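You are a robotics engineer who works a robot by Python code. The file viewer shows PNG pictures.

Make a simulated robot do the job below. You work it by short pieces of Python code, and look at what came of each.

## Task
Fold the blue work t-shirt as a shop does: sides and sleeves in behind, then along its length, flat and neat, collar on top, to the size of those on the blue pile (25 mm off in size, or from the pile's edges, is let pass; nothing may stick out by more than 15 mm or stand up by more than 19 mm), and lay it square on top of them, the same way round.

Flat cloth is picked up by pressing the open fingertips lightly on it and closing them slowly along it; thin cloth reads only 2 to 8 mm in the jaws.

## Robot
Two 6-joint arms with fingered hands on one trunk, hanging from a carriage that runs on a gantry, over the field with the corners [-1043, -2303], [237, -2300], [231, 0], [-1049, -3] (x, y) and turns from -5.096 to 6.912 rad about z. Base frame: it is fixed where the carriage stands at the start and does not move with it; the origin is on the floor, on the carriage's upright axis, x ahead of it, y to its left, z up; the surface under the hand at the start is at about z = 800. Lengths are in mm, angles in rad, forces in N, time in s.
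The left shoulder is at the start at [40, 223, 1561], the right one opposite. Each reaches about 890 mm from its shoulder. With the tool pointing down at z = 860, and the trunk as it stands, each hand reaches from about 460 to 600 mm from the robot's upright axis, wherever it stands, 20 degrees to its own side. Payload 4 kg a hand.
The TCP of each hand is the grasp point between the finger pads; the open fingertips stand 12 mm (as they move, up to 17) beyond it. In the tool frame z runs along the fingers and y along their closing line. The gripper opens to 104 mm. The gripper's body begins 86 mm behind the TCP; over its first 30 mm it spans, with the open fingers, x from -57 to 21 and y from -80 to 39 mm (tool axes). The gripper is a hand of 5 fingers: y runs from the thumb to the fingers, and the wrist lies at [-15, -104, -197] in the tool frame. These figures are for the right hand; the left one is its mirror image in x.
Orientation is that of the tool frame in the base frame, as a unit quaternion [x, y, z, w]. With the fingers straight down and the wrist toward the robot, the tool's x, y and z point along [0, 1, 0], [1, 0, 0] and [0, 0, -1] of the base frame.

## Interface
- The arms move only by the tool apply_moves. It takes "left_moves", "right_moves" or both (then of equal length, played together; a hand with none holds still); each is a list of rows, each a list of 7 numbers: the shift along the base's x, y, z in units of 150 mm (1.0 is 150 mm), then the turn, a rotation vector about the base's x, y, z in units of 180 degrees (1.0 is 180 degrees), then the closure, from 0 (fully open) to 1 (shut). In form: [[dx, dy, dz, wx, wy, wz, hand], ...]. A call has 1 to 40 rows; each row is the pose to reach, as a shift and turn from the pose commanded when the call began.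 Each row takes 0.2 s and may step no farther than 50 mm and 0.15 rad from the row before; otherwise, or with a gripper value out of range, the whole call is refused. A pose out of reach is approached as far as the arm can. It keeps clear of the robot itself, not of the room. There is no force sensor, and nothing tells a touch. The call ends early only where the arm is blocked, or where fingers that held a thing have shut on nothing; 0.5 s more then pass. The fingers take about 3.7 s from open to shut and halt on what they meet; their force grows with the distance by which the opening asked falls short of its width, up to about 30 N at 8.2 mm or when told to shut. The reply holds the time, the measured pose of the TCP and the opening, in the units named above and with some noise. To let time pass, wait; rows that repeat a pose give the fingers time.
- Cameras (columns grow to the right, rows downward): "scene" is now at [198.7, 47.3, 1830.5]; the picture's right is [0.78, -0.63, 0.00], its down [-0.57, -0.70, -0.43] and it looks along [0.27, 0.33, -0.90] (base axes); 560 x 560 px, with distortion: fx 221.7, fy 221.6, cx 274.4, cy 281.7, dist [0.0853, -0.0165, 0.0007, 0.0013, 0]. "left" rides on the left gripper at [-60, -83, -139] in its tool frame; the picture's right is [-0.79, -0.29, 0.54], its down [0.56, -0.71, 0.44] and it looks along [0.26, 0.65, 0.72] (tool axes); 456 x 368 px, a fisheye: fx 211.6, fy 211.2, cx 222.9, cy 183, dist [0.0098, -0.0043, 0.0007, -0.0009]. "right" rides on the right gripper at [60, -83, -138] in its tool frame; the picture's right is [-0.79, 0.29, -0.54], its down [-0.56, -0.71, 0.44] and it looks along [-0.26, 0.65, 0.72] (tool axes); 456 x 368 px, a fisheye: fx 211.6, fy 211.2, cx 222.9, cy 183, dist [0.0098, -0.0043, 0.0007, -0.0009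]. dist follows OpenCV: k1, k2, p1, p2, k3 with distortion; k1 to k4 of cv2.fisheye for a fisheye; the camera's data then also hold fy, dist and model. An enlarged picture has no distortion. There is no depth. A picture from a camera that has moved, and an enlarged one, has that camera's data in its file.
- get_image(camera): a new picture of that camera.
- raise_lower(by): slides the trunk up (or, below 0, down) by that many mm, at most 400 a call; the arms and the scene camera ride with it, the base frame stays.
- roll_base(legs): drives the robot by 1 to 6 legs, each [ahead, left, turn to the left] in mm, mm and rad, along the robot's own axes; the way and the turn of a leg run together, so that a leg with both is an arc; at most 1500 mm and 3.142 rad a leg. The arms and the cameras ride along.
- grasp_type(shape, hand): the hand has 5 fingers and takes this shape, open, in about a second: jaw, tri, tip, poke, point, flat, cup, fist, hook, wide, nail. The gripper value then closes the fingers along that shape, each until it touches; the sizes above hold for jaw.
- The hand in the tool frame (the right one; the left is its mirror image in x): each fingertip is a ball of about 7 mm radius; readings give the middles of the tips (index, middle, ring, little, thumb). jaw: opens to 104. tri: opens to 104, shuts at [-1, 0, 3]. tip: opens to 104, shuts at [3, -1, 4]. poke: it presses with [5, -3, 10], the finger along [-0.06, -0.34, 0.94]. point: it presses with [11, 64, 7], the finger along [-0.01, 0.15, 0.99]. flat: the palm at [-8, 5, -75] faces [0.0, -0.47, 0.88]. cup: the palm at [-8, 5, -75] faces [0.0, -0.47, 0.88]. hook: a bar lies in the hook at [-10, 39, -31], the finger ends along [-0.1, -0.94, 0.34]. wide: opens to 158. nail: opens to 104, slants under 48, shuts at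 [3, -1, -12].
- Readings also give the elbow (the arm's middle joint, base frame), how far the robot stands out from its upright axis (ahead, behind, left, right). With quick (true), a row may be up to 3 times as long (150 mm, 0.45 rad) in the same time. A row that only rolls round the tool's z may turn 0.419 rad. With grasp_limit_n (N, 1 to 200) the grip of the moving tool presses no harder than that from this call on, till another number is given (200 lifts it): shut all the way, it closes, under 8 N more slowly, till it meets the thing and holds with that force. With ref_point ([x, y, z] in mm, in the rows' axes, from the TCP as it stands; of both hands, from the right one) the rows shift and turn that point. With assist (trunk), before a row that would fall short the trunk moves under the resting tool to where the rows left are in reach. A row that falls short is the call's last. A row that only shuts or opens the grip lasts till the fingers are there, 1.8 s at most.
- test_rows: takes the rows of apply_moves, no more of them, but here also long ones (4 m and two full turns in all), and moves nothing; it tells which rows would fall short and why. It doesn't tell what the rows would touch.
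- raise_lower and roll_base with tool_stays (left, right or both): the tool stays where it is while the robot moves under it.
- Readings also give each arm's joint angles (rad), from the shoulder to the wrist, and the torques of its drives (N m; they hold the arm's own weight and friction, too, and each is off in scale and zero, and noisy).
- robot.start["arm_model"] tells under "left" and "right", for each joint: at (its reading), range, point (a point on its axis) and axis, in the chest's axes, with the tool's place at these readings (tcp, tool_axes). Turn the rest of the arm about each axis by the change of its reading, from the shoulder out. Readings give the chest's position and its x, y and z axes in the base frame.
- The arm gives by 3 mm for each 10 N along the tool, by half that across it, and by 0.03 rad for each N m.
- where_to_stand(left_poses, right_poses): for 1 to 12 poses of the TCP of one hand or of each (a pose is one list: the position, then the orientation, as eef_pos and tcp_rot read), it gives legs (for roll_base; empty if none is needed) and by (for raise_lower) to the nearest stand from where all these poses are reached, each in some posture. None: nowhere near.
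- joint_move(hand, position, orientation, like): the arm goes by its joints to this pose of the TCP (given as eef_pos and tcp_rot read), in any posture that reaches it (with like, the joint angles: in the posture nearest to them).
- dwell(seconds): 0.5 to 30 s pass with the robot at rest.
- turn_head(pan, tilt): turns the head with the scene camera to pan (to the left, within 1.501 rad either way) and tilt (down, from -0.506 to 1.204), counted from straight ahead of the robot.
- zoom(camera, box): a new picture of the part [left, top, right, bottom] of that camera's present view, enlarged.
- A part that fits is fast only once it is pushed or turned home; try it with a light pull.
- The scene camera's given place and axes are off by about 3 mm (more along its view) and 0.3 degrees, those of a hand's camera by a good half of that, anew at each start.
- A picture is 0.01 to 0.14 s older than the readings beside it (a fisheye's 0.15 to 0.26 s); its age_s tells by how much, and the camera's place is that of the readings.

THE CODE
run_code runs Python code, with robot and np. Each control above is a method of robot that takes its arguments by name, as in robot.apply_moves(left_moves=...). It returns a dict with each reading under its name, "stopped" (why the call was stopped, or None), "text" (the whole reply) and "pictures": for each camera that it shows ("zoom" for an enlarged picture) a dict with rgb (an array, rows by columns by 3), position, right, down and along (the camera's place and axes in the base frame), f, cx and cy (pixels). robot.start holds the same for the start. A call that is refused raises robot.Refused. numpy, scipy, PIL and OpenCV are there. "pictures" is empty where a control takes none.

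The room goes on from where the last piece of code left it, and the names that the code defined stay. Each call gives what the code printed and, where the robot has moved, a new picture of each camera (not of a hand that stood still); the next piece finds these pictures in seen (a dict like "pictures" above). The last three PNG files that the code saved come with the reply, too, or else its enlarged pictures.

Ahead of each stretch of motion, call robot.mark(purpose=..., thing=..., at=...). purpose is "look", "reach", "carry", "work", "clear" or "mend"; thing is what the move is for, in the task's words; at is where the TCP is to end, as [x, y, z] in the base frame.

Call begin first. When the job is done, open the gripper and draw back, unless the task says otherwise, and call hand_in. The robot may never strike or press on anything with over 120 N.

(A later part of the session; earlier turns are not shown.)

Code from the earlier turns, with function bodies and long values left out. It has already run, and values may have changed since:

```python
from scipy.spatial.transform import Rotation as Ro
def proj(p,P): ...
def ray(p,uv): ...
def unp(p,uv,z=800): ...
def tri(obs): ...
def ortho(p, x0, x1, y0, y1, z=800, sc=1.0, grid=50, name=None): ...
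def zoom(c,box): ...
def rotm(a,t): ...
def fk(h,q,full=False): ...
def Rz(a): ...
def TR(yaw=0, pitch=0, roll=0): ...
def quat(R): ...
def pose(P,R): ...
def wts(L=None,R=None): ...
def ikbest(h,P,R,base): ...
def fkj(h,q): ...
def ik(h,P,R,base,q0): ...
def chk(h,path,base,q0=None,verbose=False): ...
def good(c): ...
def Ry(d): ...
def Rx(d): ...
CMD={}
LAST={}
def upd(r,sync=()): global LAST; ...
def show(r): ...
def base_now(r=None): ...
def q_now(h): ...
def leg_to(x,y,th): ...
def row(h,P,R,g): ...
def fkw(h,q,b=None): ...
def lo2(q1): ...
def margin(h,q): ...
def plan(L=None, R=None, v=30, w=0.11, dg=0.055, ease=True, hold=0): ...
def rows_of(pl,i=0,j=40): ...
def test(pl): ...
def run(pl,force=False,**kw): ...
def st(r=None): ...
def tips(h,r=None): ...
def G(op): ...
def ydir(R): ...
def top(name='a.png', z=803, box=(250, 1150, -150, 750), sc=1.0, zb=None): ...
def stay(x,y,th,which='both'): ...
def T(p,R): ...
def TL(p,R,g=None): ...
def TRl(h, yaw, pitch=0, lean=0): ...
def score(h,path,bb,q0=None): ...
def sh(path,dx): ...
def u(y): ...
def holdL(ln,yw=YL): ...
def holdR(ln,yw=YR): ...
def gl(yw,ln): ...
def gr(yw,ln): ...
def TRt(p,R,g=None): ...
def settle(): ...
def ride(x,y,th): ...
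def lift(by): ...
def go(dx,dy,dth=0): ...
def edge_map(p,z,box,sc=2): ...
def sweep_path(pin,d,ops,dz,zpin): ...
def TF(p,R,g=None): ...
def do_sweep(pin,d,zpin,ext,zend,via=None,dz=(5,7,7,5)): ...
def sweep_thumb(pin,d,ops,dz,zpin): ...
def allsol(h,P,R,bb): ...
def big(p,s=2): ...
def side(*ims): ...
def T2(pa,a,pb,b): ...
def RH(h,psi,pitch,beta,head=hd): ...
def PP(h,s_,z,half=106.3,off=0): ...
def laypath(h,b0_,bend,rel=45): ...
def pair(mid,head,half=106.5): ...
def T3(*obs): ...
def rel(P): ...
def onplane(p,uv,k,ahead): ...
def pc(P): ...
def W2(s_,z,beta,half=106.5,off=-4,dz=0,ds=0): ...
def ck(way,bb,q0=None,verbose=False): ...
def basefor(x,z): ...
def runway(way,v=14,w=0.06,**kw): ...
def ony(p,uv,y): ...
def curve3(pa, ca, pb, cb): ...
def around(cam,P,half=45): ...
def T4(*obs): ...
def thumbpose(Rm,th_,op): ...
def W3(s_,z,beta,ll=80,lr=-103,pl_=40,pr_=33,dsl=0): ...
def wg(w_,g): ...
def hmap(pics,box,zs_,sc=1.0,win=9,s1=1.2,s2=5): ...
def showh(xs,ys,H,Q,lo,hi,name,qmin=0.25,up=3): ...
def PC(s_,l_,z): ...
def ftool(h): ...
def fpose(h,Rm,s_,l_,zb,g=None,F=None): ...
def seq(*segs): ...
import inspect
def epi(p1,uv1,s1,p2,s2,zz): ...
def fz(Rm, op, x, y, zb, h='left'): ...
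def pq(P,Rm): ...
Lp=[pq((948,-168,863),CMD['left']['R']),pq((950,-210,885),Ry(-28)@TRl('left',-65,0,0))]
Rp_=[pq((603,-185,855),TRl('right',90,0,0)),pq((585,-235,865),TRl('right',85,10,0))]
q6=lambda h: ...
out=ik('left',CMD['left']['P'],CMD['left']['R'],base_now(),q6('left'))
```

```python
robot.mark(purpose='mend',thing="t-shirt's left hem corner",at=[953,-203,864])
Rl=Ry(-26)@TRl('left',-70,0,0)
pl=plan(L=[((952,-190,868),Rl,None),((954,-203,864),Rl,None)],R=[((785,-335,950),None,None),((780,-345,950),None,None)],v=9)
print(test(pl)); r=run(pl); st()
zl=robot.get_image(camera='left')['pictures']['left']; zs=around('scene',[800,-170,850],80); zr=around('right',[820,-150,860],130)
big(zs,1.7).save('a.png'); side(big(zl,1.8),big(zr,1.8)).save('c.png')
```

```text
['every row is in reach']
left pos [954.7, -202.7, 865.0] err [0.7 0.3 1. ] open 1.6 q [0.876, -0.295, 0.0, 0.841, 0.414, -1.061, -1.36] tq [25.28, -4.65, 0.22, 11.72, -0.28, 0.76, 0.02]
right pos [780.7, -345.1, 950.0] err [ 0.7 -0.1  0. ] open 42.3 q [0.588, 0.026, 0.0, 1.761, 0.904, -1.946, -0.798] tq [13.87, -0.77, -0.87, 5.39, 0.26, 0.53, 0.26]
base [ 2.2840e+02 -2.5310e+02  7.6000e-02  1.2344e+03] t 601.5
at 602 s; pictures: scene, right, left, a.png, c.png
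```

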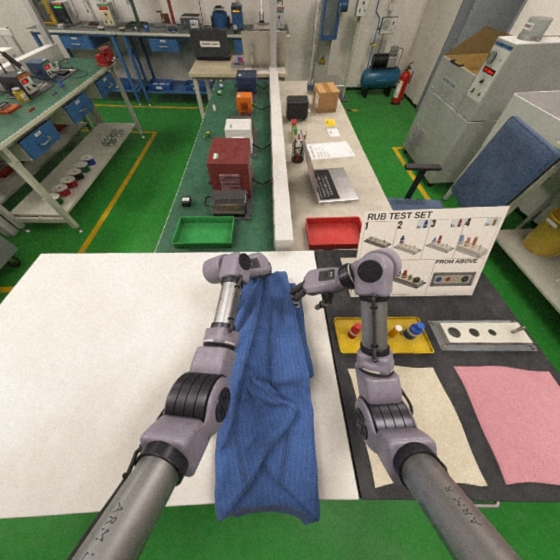

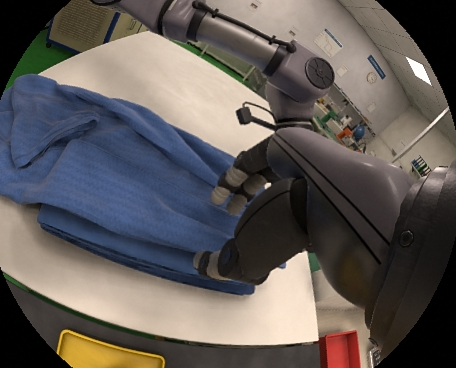

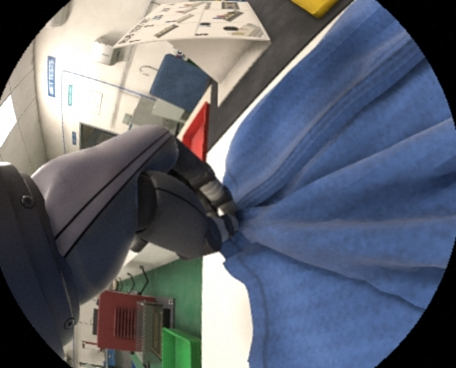

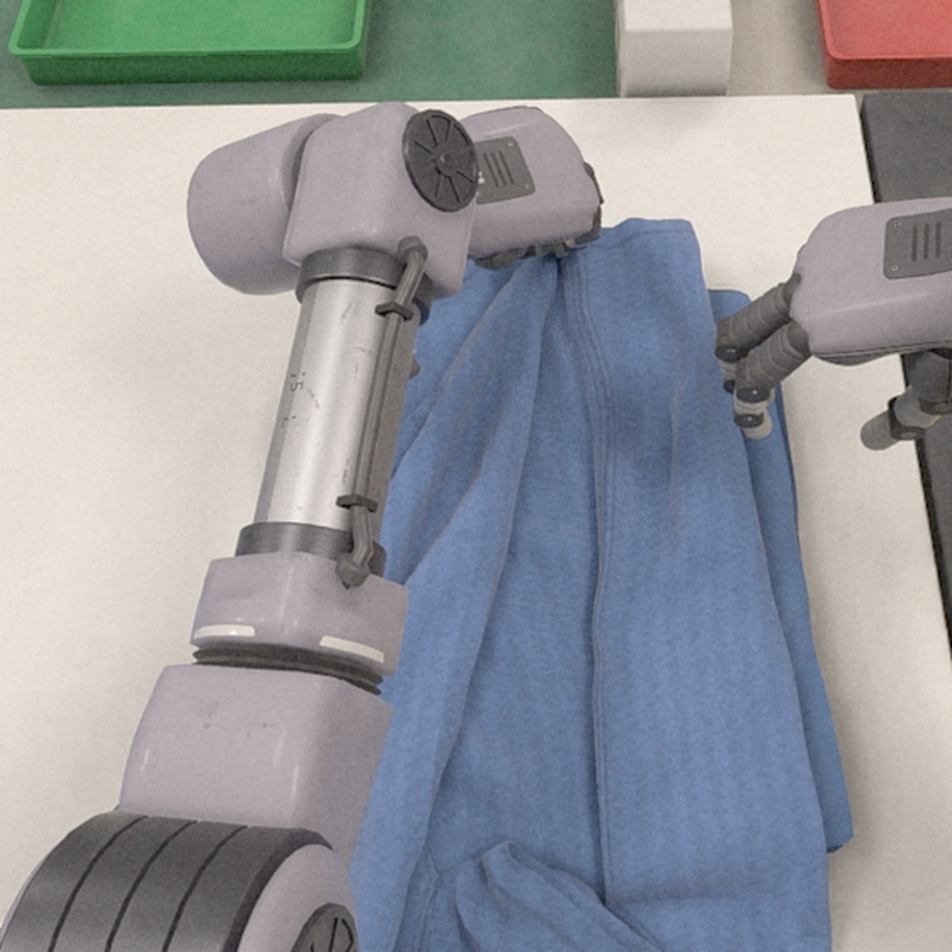

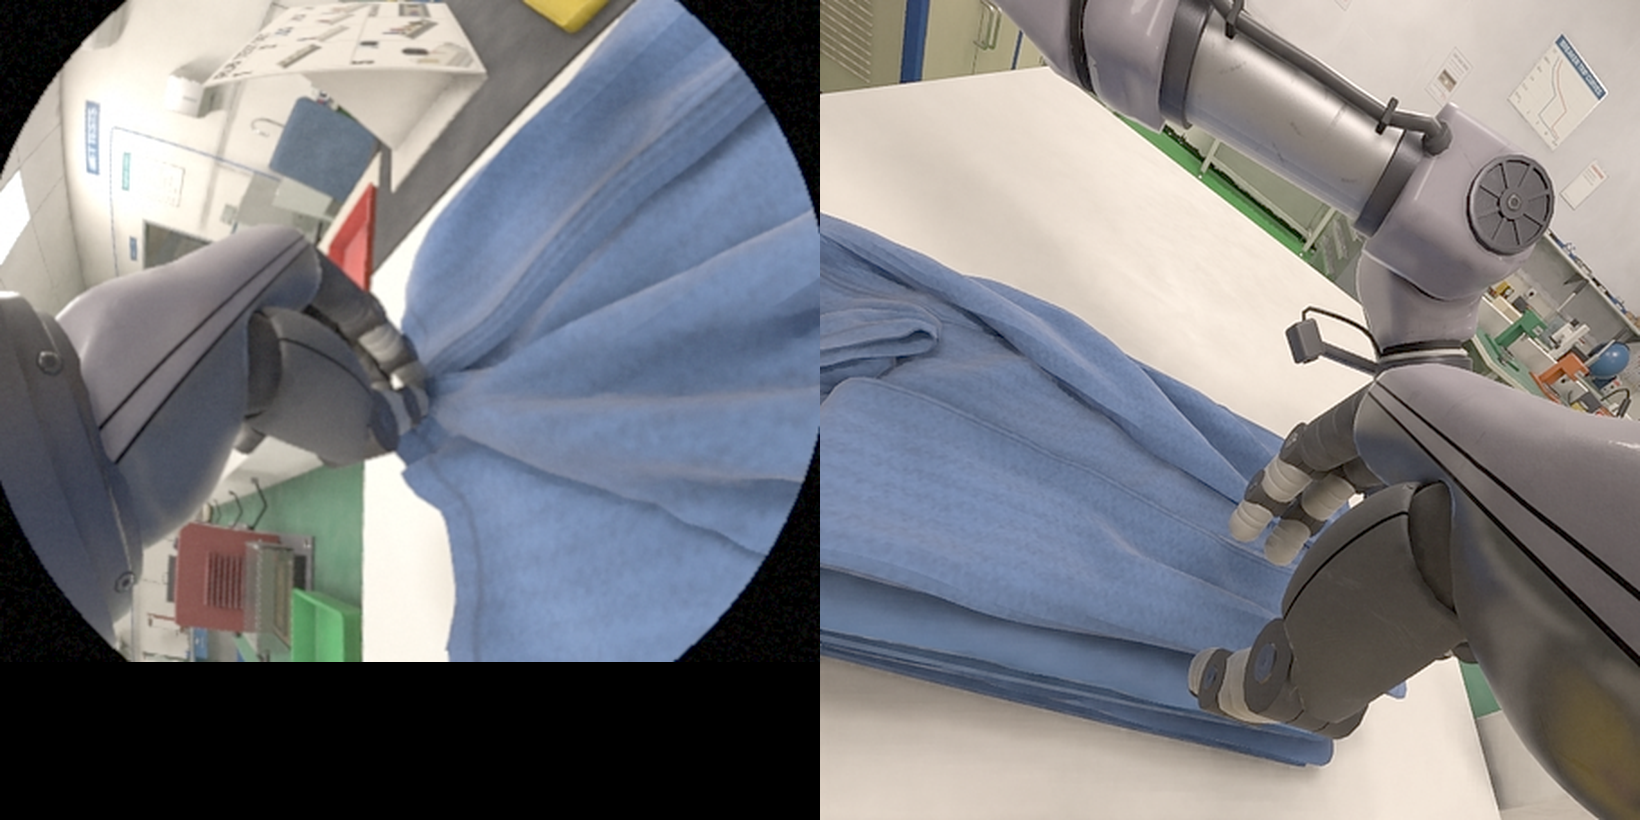

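```python
robot.mark(purpose='clear',thing="t-shirt's left hem corner",at=[900,-60,975])
pl=seq(dict(L=[((956,-205,866),None,G(24))],R=[(None,None,None)],dg=0.06,hold=1),dict(L=[((955,-200,895),None,G(30)),((905,-70,975),TRl('left',-65,8,0),G(44))],R=[(None,None,None),((810,-290,945),TRl('right',86,6,0),None)],v=25))
print(test(pl)); r=run(pl)
robot.mark(purpose='mend',thing="t-shirt's left sleeve",at=[603,-185,855])
b=basefor(15,1234); bn=base_now(); r=go(b[0]-bn[0],b[1]+30-bn[1]); st()
zs=around('scene',[740,-180,850],80); big(zs,1.7).save('a.png')
C0=[600,-185,855]; zs=around('scene',C0,38); zr=around('right',C0,70); zl=around('left',C0,50)
big(zs,1.7).save('b.png'); side(big(zl,1.8),big(zr,1.8)).save('c.png')
```

```text
['every row is in reach']
left pos [694.0, -55.0, 975.4] err [0. 0. 0.] open 43.0 q [1.016, -0.019, 0.0, 1.03, 0.714, -1.662, -0.984] tq [26.66, -0.76, 0.25, 11.31, 0.06, 0.42, 0.03]
right pos [599.4, -275.0, 944.9] err [0. 0. 0.] open 42.3 q [0.716, -0.157, 0.0, 1.527, 0.66, -1.955, -0.986] tq [14.72, -3.22, -0.01, 6.29, 0.21, 0.53, 0.18]
base [ 1.7400e+01 -2.3940e+02  7.8000e-02  1.2344e+03] t 607.7
at 608 s; pictures: scene, right, left, a.png, b.png, c.png
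```

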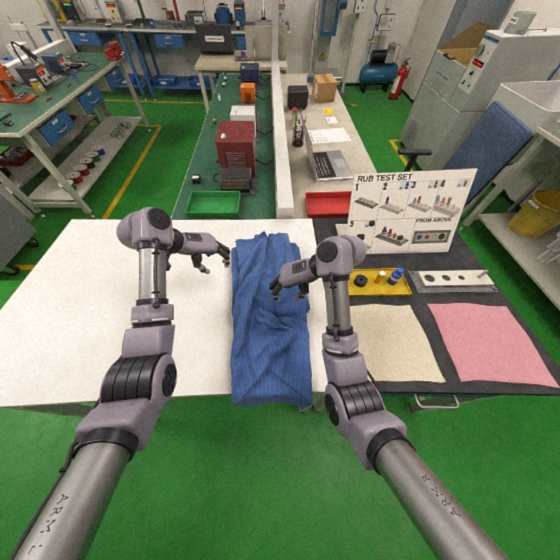

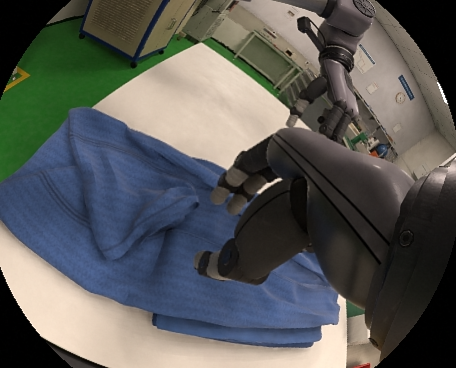

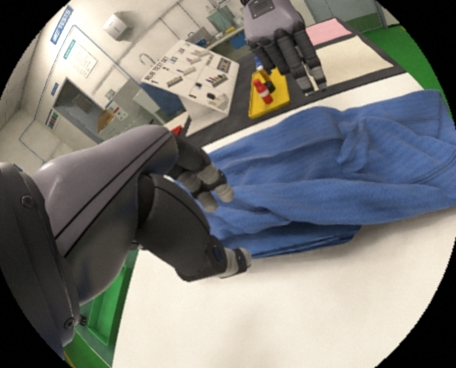

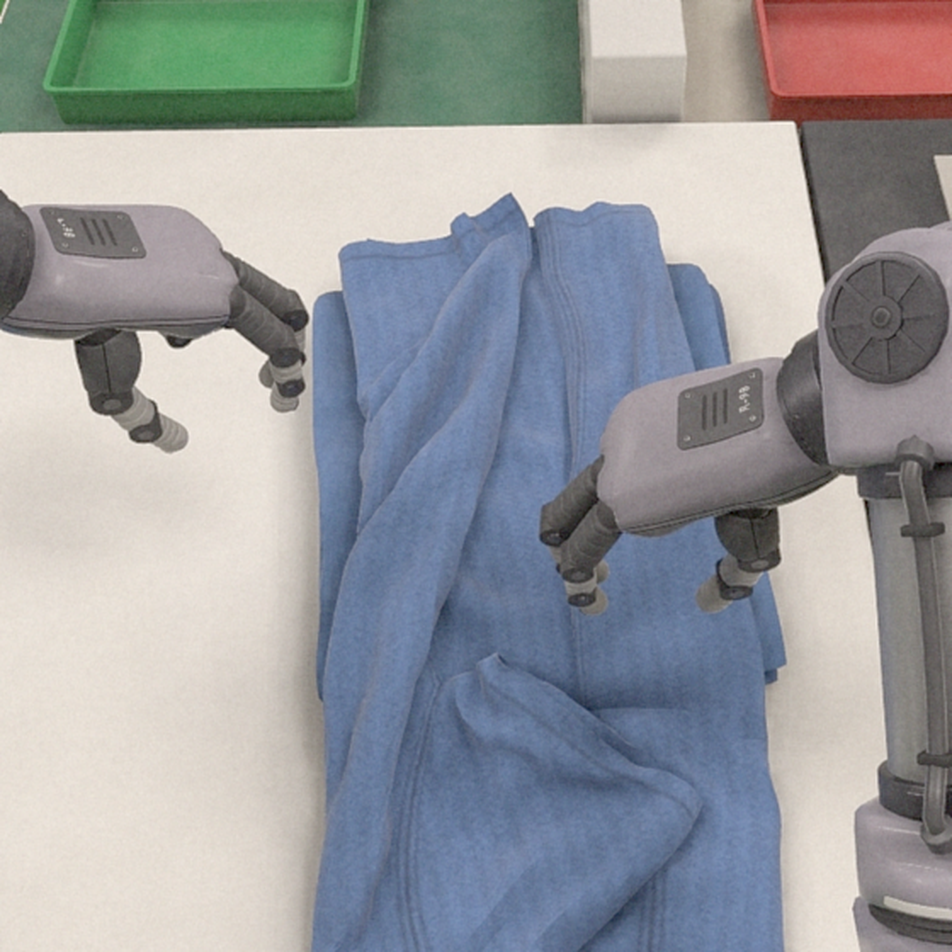

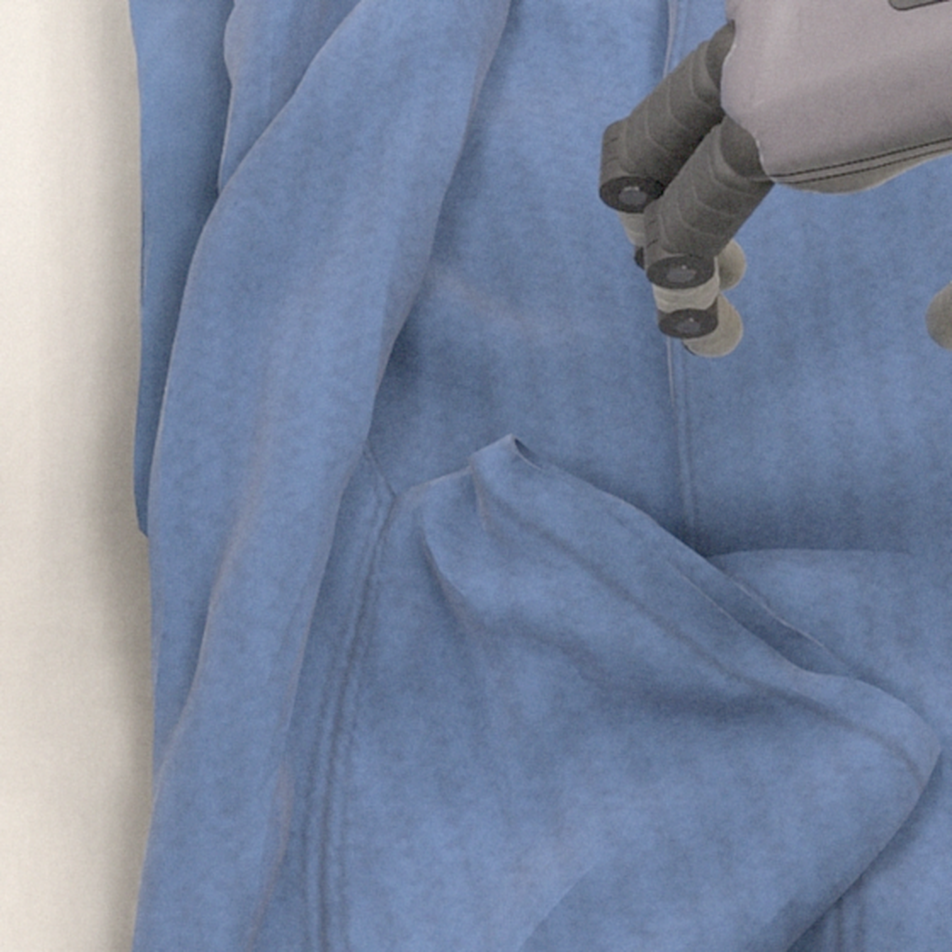

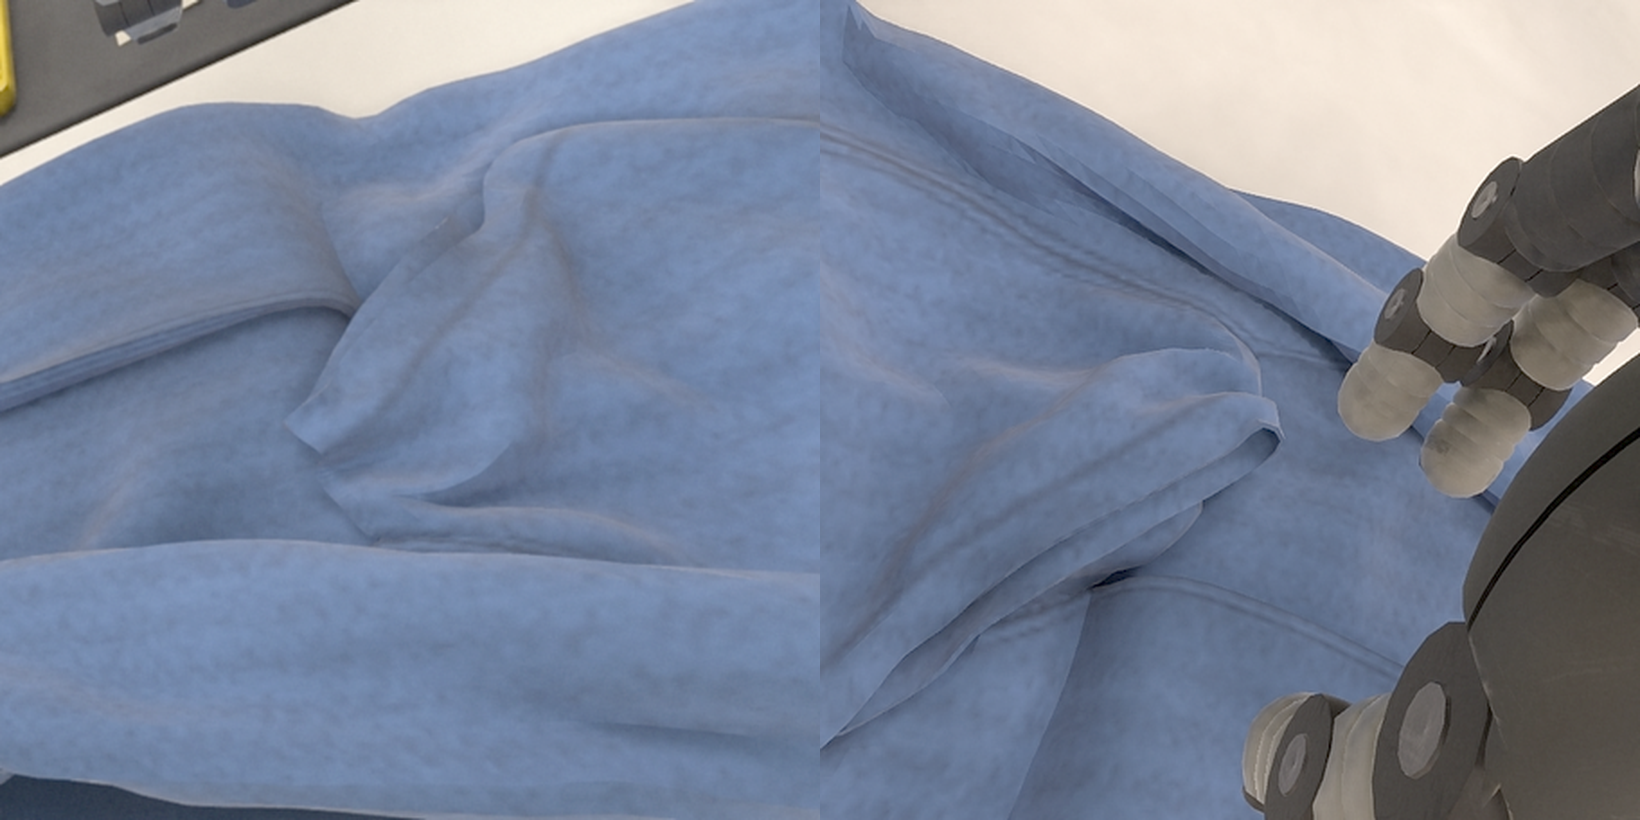

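```python
print('corner',T4((zs,(513,435),1.7),(zl,(287,424),1.8),(zr,(1283-820,432),1.8)))
print('ridge',T4((zs,(415,495),1.7),(zl,(325,490),1.8),(zr,(1258-820,368),1.8)))
zl2=around('left',C0,60); zr2=around('right',C0,80)
xs,ys,H,Q=hmap([zs,zl2,zr2],(540,660,-250,-110),np.arange(815,890,0.5),win=3.5,sc=2,s1=0.8,s2=3)
showh(xs,ys,H,Q,825,875,'a.png',up=3)
```

```text
corner (array([ 609.3, -193.6,  858.2]), np.float64(6.1))
ridge (array([ 600.4, -171.4,  851.3]), np.float64(10.8))
at 608 s; pictures: a.png
```

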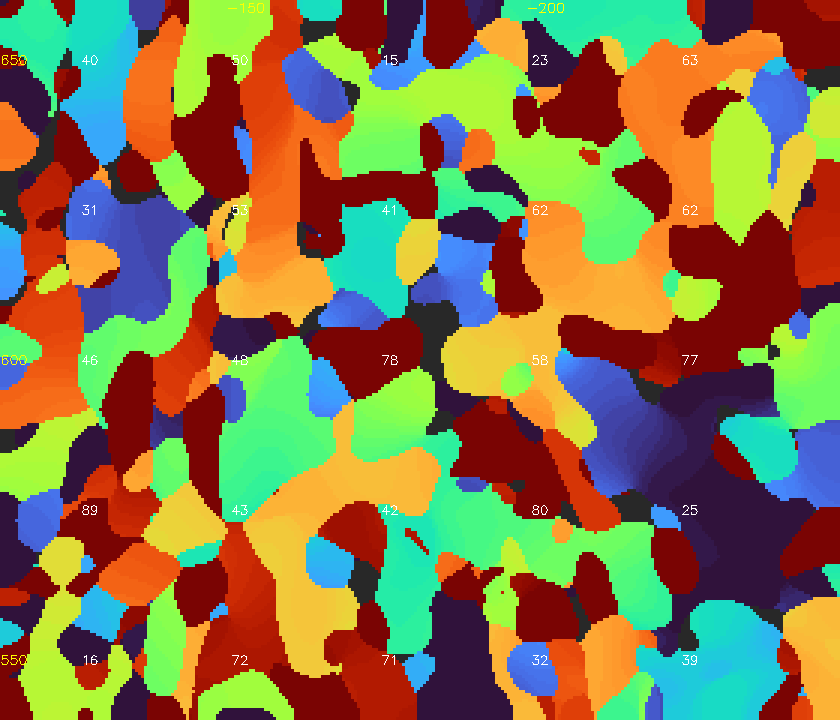

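```python
Rr=TRl('right',92,-5,0)
print(test(plan(R=[((592,-184,880),Rr,None),((592,-184,856),Rr,None),((592,-196,856),Rr,None),((580,-215,885),TRl('right',88,15,0),None),((570,-245,880),TRl('right',85,25,0),None)]))[0][:250])
Rl=TRl('left',-85,7,0)
print(test(plan(R=[((600,-380,950),None,None)]*5,L=[((594,-184,880),Rl,None),((594,-184,856),Rl,None),((594,-196,856),Rl,None),((580,-215,885),TRl('left',-85,22,0),None),((570,-245,880),TRl('left',-85,35,0),None)]))[0][:250])
```

```text
right hand would fall short: row 3, 4, 5, 6, 7 (row 3: the arm would meet the robot's body; short by 3.0 mm and 0.0 rad; another posture of the arm reaches the last pose; with assist the robot looks for a place from which the rows are in reach)
every row is in reach
at 608 s; pictures: scene
```

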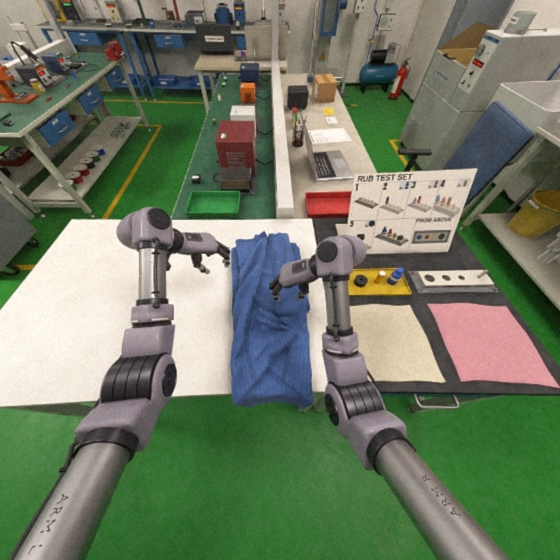

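```python
Rl=TRl('left',-85,10,0)
robot.mark(purpose='mend',thing="t-shirt's left sleeve",at=[592,-194,856])
pl=plan(L=[((620,-140,935),TRl('left',-80,10,0),G(40)),((592,-183,885),Rl,G(36)),((592,-183,856.5),Rl,None)],R=[((600,-340,950),TRl('right',75,10,0),None),((600,-375,950),TRl('right',65,10,0),None),(None,None,None)],v=22)
print(test(pl)); r=run(pl)
pl=plan(L=[((593,-189,856.5),None,G(18)),((593,-195,857),None,1.0)],v=6,dg=0.05,hold=2); r=run(pl); print(LAST['left_opening'])
pl=plan(L=[((588,-205,880),TRl('left',-85,16,0),None)],v=9); r=run(pl); st()
C0=[610,-185,855]; zs=around('scene',C0,60); zr=around('right',C0,80); zl=robot.get_image(camera='left')['pictures']['left']
big(zs,1.7).save('a.png'); side(big(zl,1.8),big(zr,1.8)).save('c.png')
```

```text
['every row is in reach']
2.8
left pos [588.1, -204.5, 880.6] err [0.1 0.5 0.6] open 2.1 q [0.663, -0.253, 0.0, 1.314, 0.726, -1.759, -1.194] tq [22.31, -3.92, 0.08, 10.33, 0.54, 0.4, -0.05]
right pos [599.8, -374.9, 950.3] err [-0.2  0.1  0.3] open 42.3 q [0.553, 0.122, 0.0, 1.796, 0.836, -1.778, -0.668] tq [12.89, 1.8, -0.34, 5.36, -0.1, 0.75, 0.11]
base [ 1.7300e+01 -2.3940e+02  7.8000e-02  1.2344e+03] t 614.3
at 614 s; pictures: scene, right, left, a.png, c.png
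```

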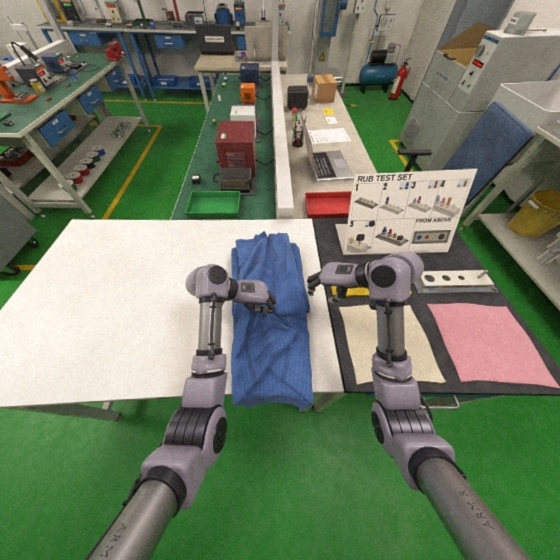

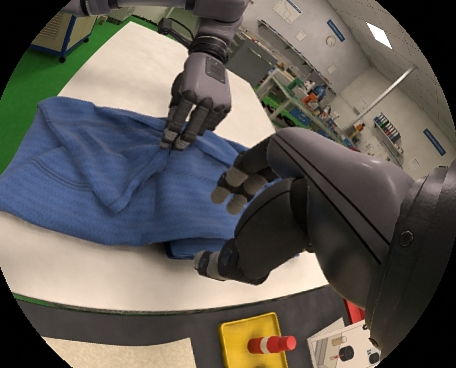

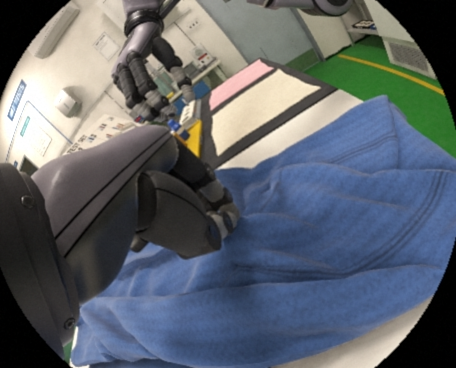

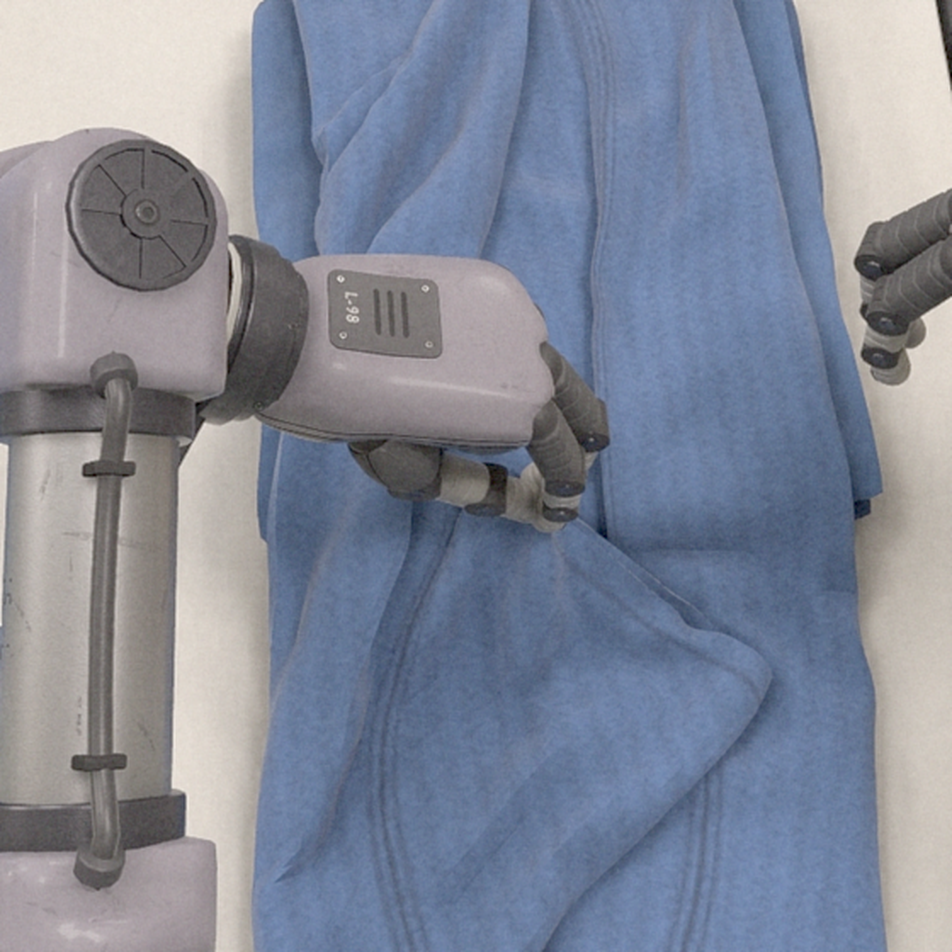

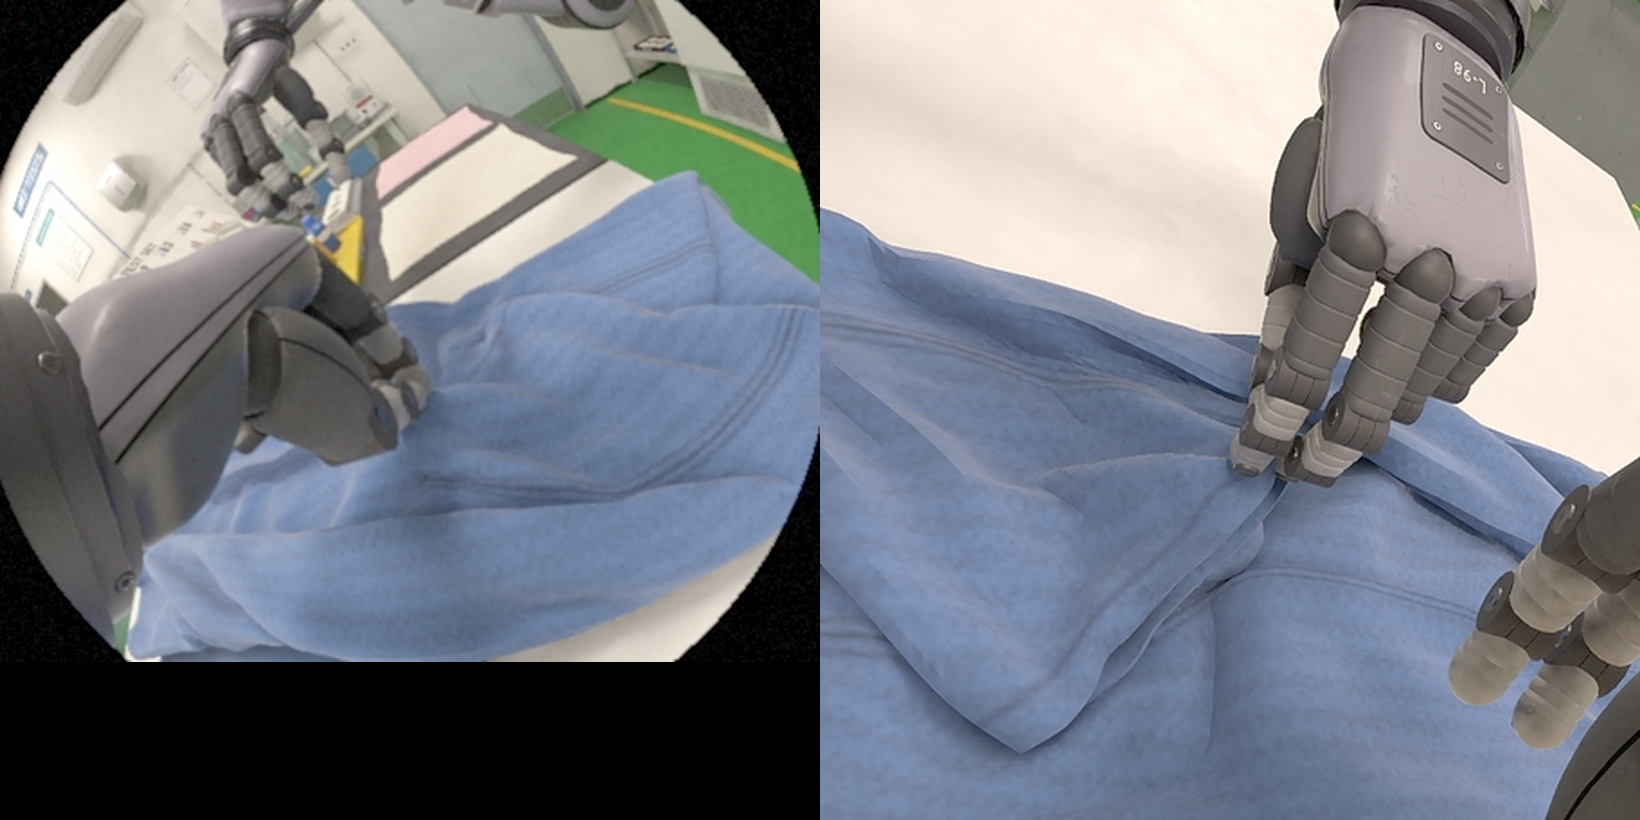

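```python
robot.mark(purpose='mend',thing="t-shirt's left side",at=[574,-256,897])
pl=plan(L=[((582,-230,893),TRl('left',-85,27,0),None),((574,-256,897),TRl('left',-85,38,0),None)],R=[((600,-385,950),None,None),((600,-395,950),None,None)],v=9,w=0.08); print(test(pl)); r=run(pl); st()
C0=[680,-185,855]; zs=around('scene',C0,85); zr=around('right',[680,-170,855],100); zl=robot.get_image(camera='left')['pictures']['left']
big(zs,1.7).save('a.png'); side(big(zl,1.8),big(zr,1.8)).save('c.png')
```

```text
['every row is in reach']
left pos [573.7, -255.6, 897.8] err [-0.3  0.4  0.8] open 2.1 q [0.564, -0.213, 0.0, 1.353, 1.119, -1.606, -1.213] tq [21.78, -4.23, 0.27, 10.3, 1.12, 0.48, -0.06]
right pos [599.7, -395.1, 950.3] err [-0.3 -0.1  0.3] open 42.3 q [0.548, 0.188, 0.0, 1.794, 0.902, -1.763, -0.663] tq [12.39, 2.3, -0.14, 5.54, -0.07, 0.84, 0.13]
base [ 1.7300e+01 -2.3930e+02  7.8000e-02  1.2344e+03] t 616.4
at 617 s; pictures: scene, right, left, a.png, c.png
```

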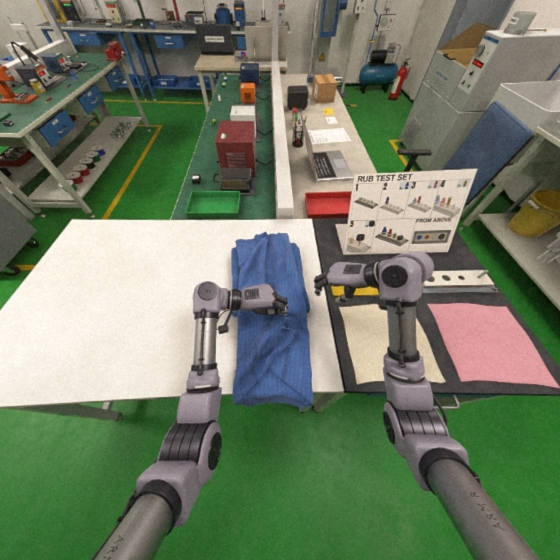

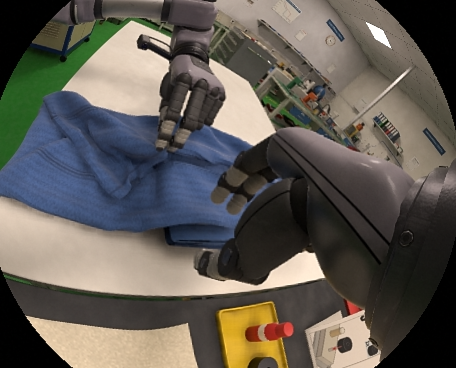

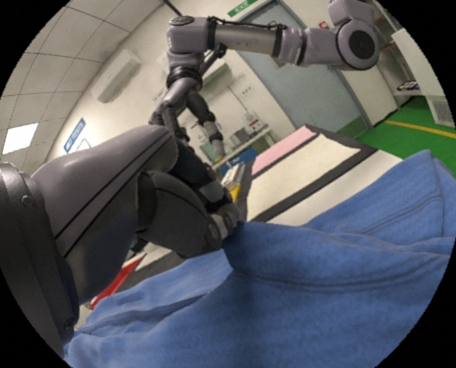

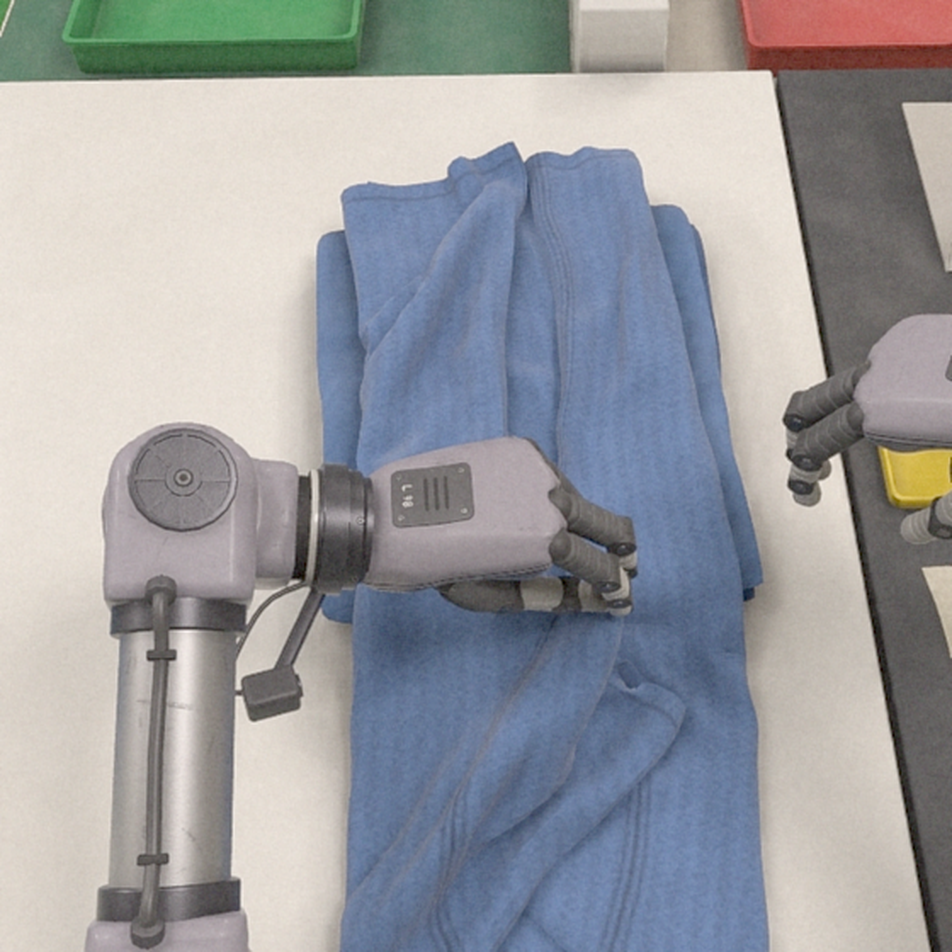

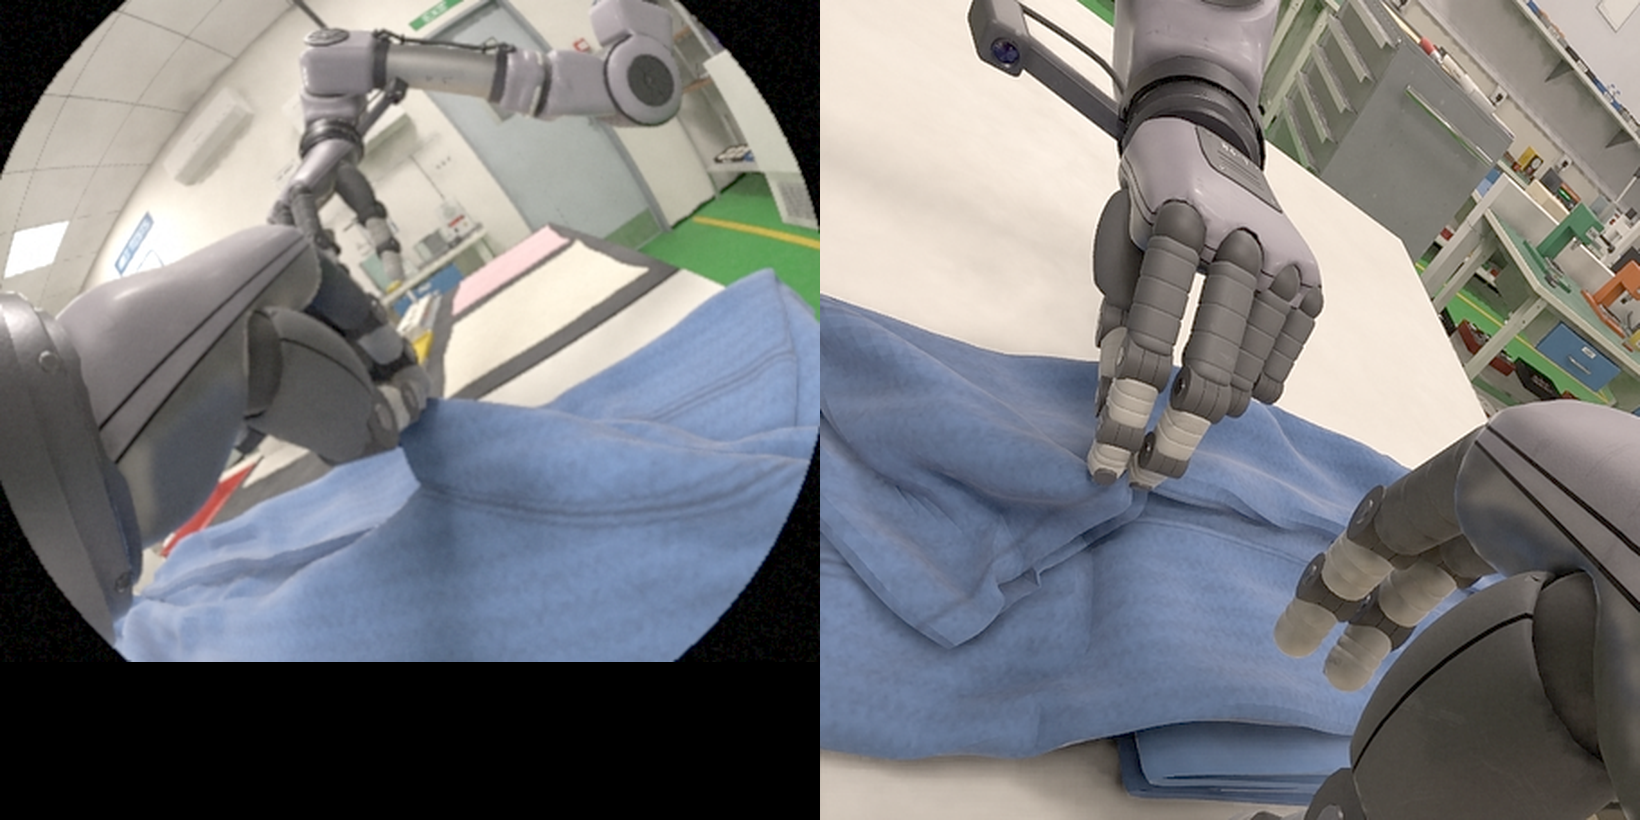

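```python
zs=around('scene',[800,-180,850],38); big(zs,1.7).save('a.png')
zs2=around('scene',[490,-240,825],48); big(zs2,1.7).save('b.png')
zr=around('right',[700,-195,855],50); zr2=around('right',[520,-285,825],60)
side(big(zr,1.8),big(zr2,1.8)).save('c.png')
```

```text
at 617 s; pictures: a.png, b.png, c.png
```

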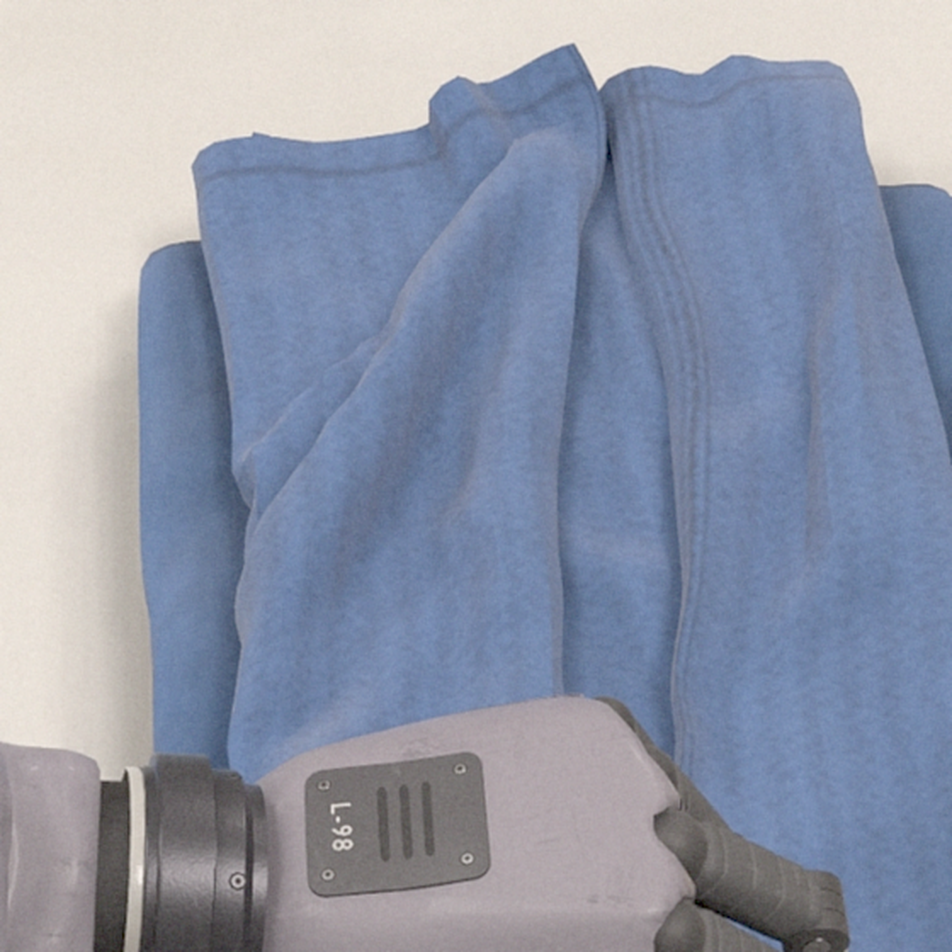

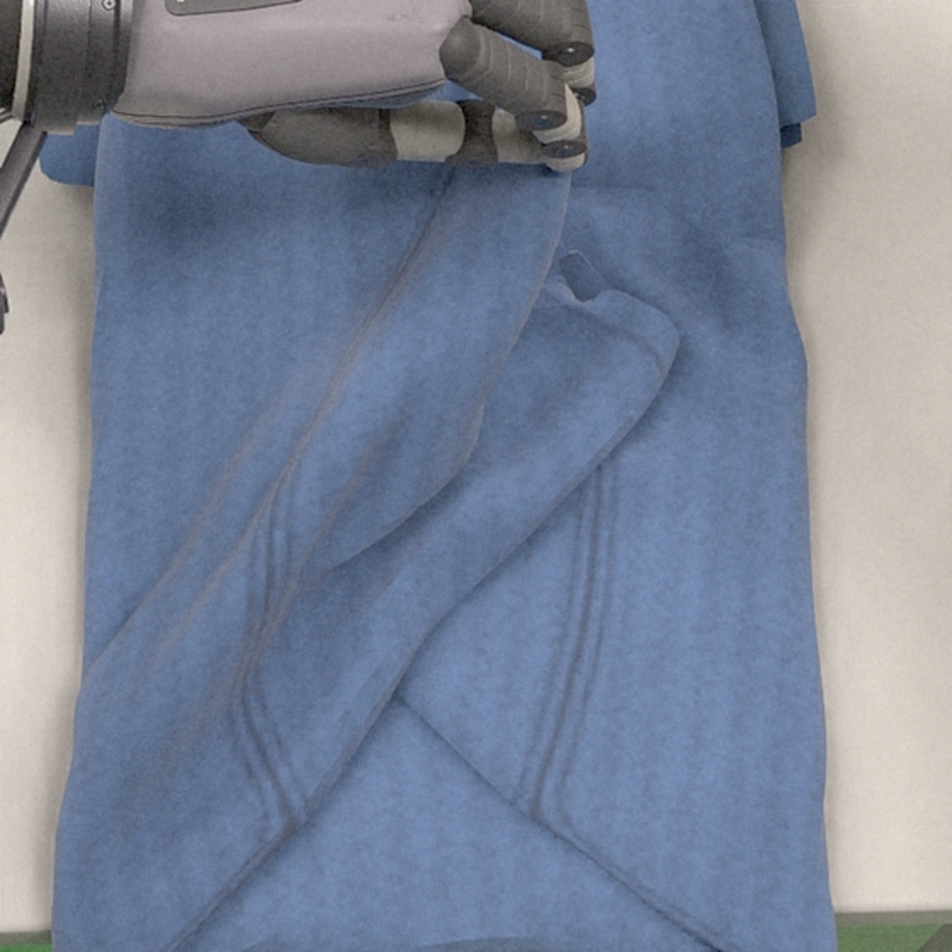

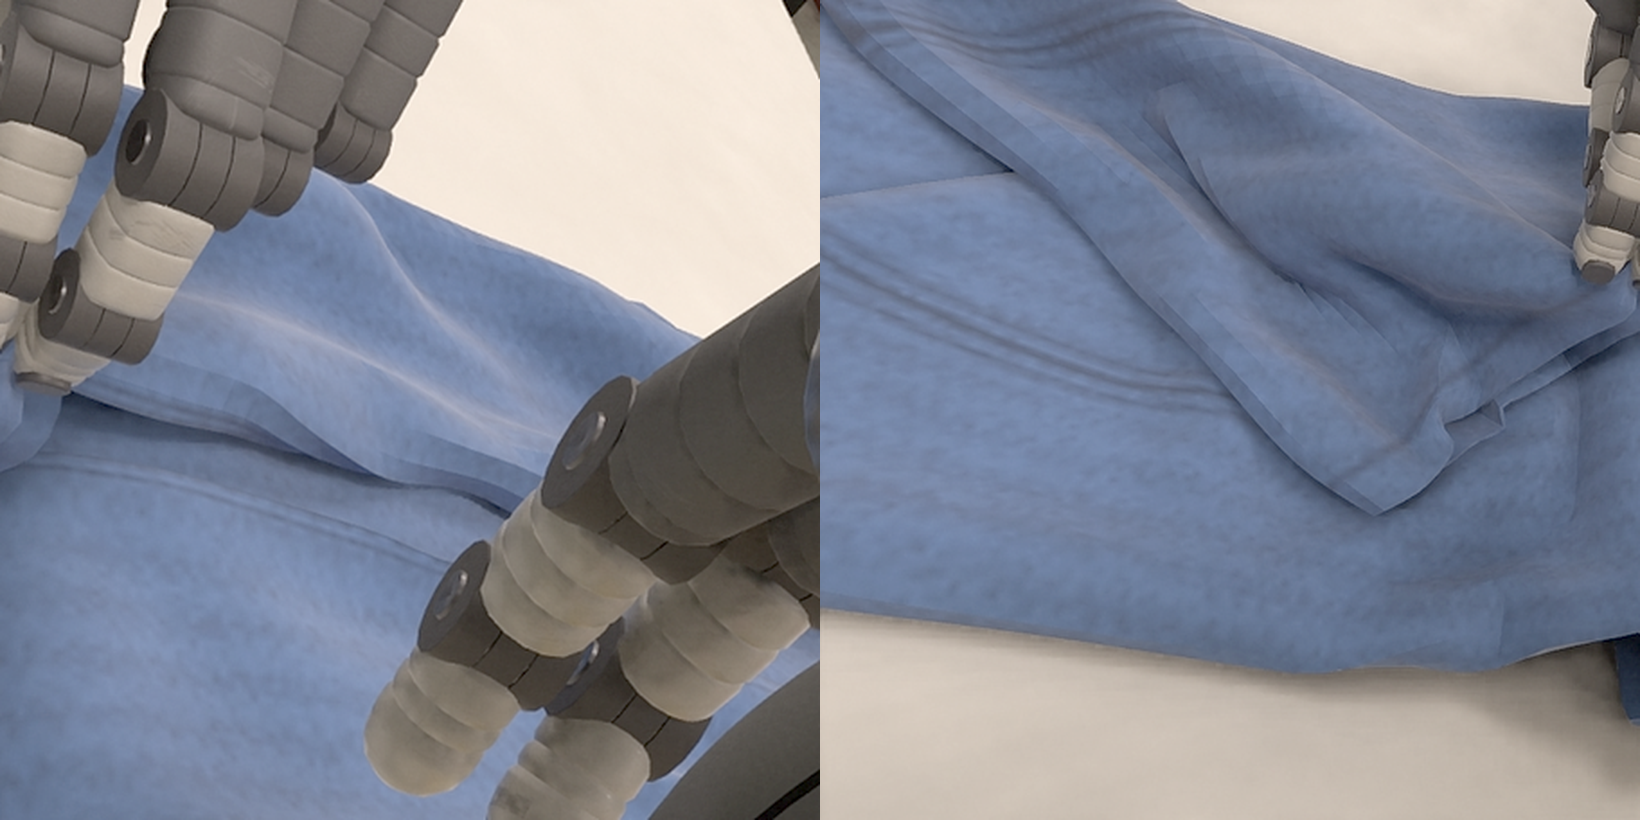

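```python
robot.mark(purpose='reach',thing="t-shirt's left sleeve",at=[515,-295,823])
Rr=TRl('right',48,0,8)
pl=plan(L=[((586,-250,878),TRl('left',-85,30,0),None),((596,-240,864),TRl('left',-82,24,0),None)],R=[((545,-360,925),TRl('right',55,6,5),None),((508,-315,875),Rr,G(40))],v=18,w=0.08); print(test(pl)); r=run(pl); st()
C0=[525,-290,825]; zs=around('scene',C0,40); zr=around('right',C0,80); zl=around('left',C0,60)
big(zs,1.7).save('a.png'); side(big(zl,1.8),big(zr,1.8)).save('c.png')
```

```text
["right hand would fall short: row 9, 10 (row 9: the arm would meet the robot's body; short by 8.0 mm and 0.017 rad; another posture of the arm reaches the last pose; with assist the robot looks for a place from which the rows are in reach)"]
NOT RUN ["right hand would fall short: row 9, 10 (row 9: the arm would meet the robot's body; short by 8.0 mm and 0.017 rad; another posture of the arm reaches the last pose; with assist the robot looks for a place from which the rows are in reach)"]
Traceback (most recent call last):
  File "code257", line 3, in <module>
    pl=plan(L=[((586,-250,878),TRl('left',-85,30,0),None),((596,-240,864),TRl('left',-82,24,0),None)],R=[((545,-360,925),TRl('right',55,6,5),None),((508,-315,875),Rr,G(40))],v=18,w=0.08); print(test(pl)); r=run(pl); st()
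                                                                                                                                                                                                               ~~~^^^^
  File "code19", line 37, in run
    print('NOT RUN',t);raise RuntimeError('short')
                       ^^^^^^^^^^^^^^^^^^^^^^^^^^^
RuntimeError: short
at 617 s; pictures: scene
```

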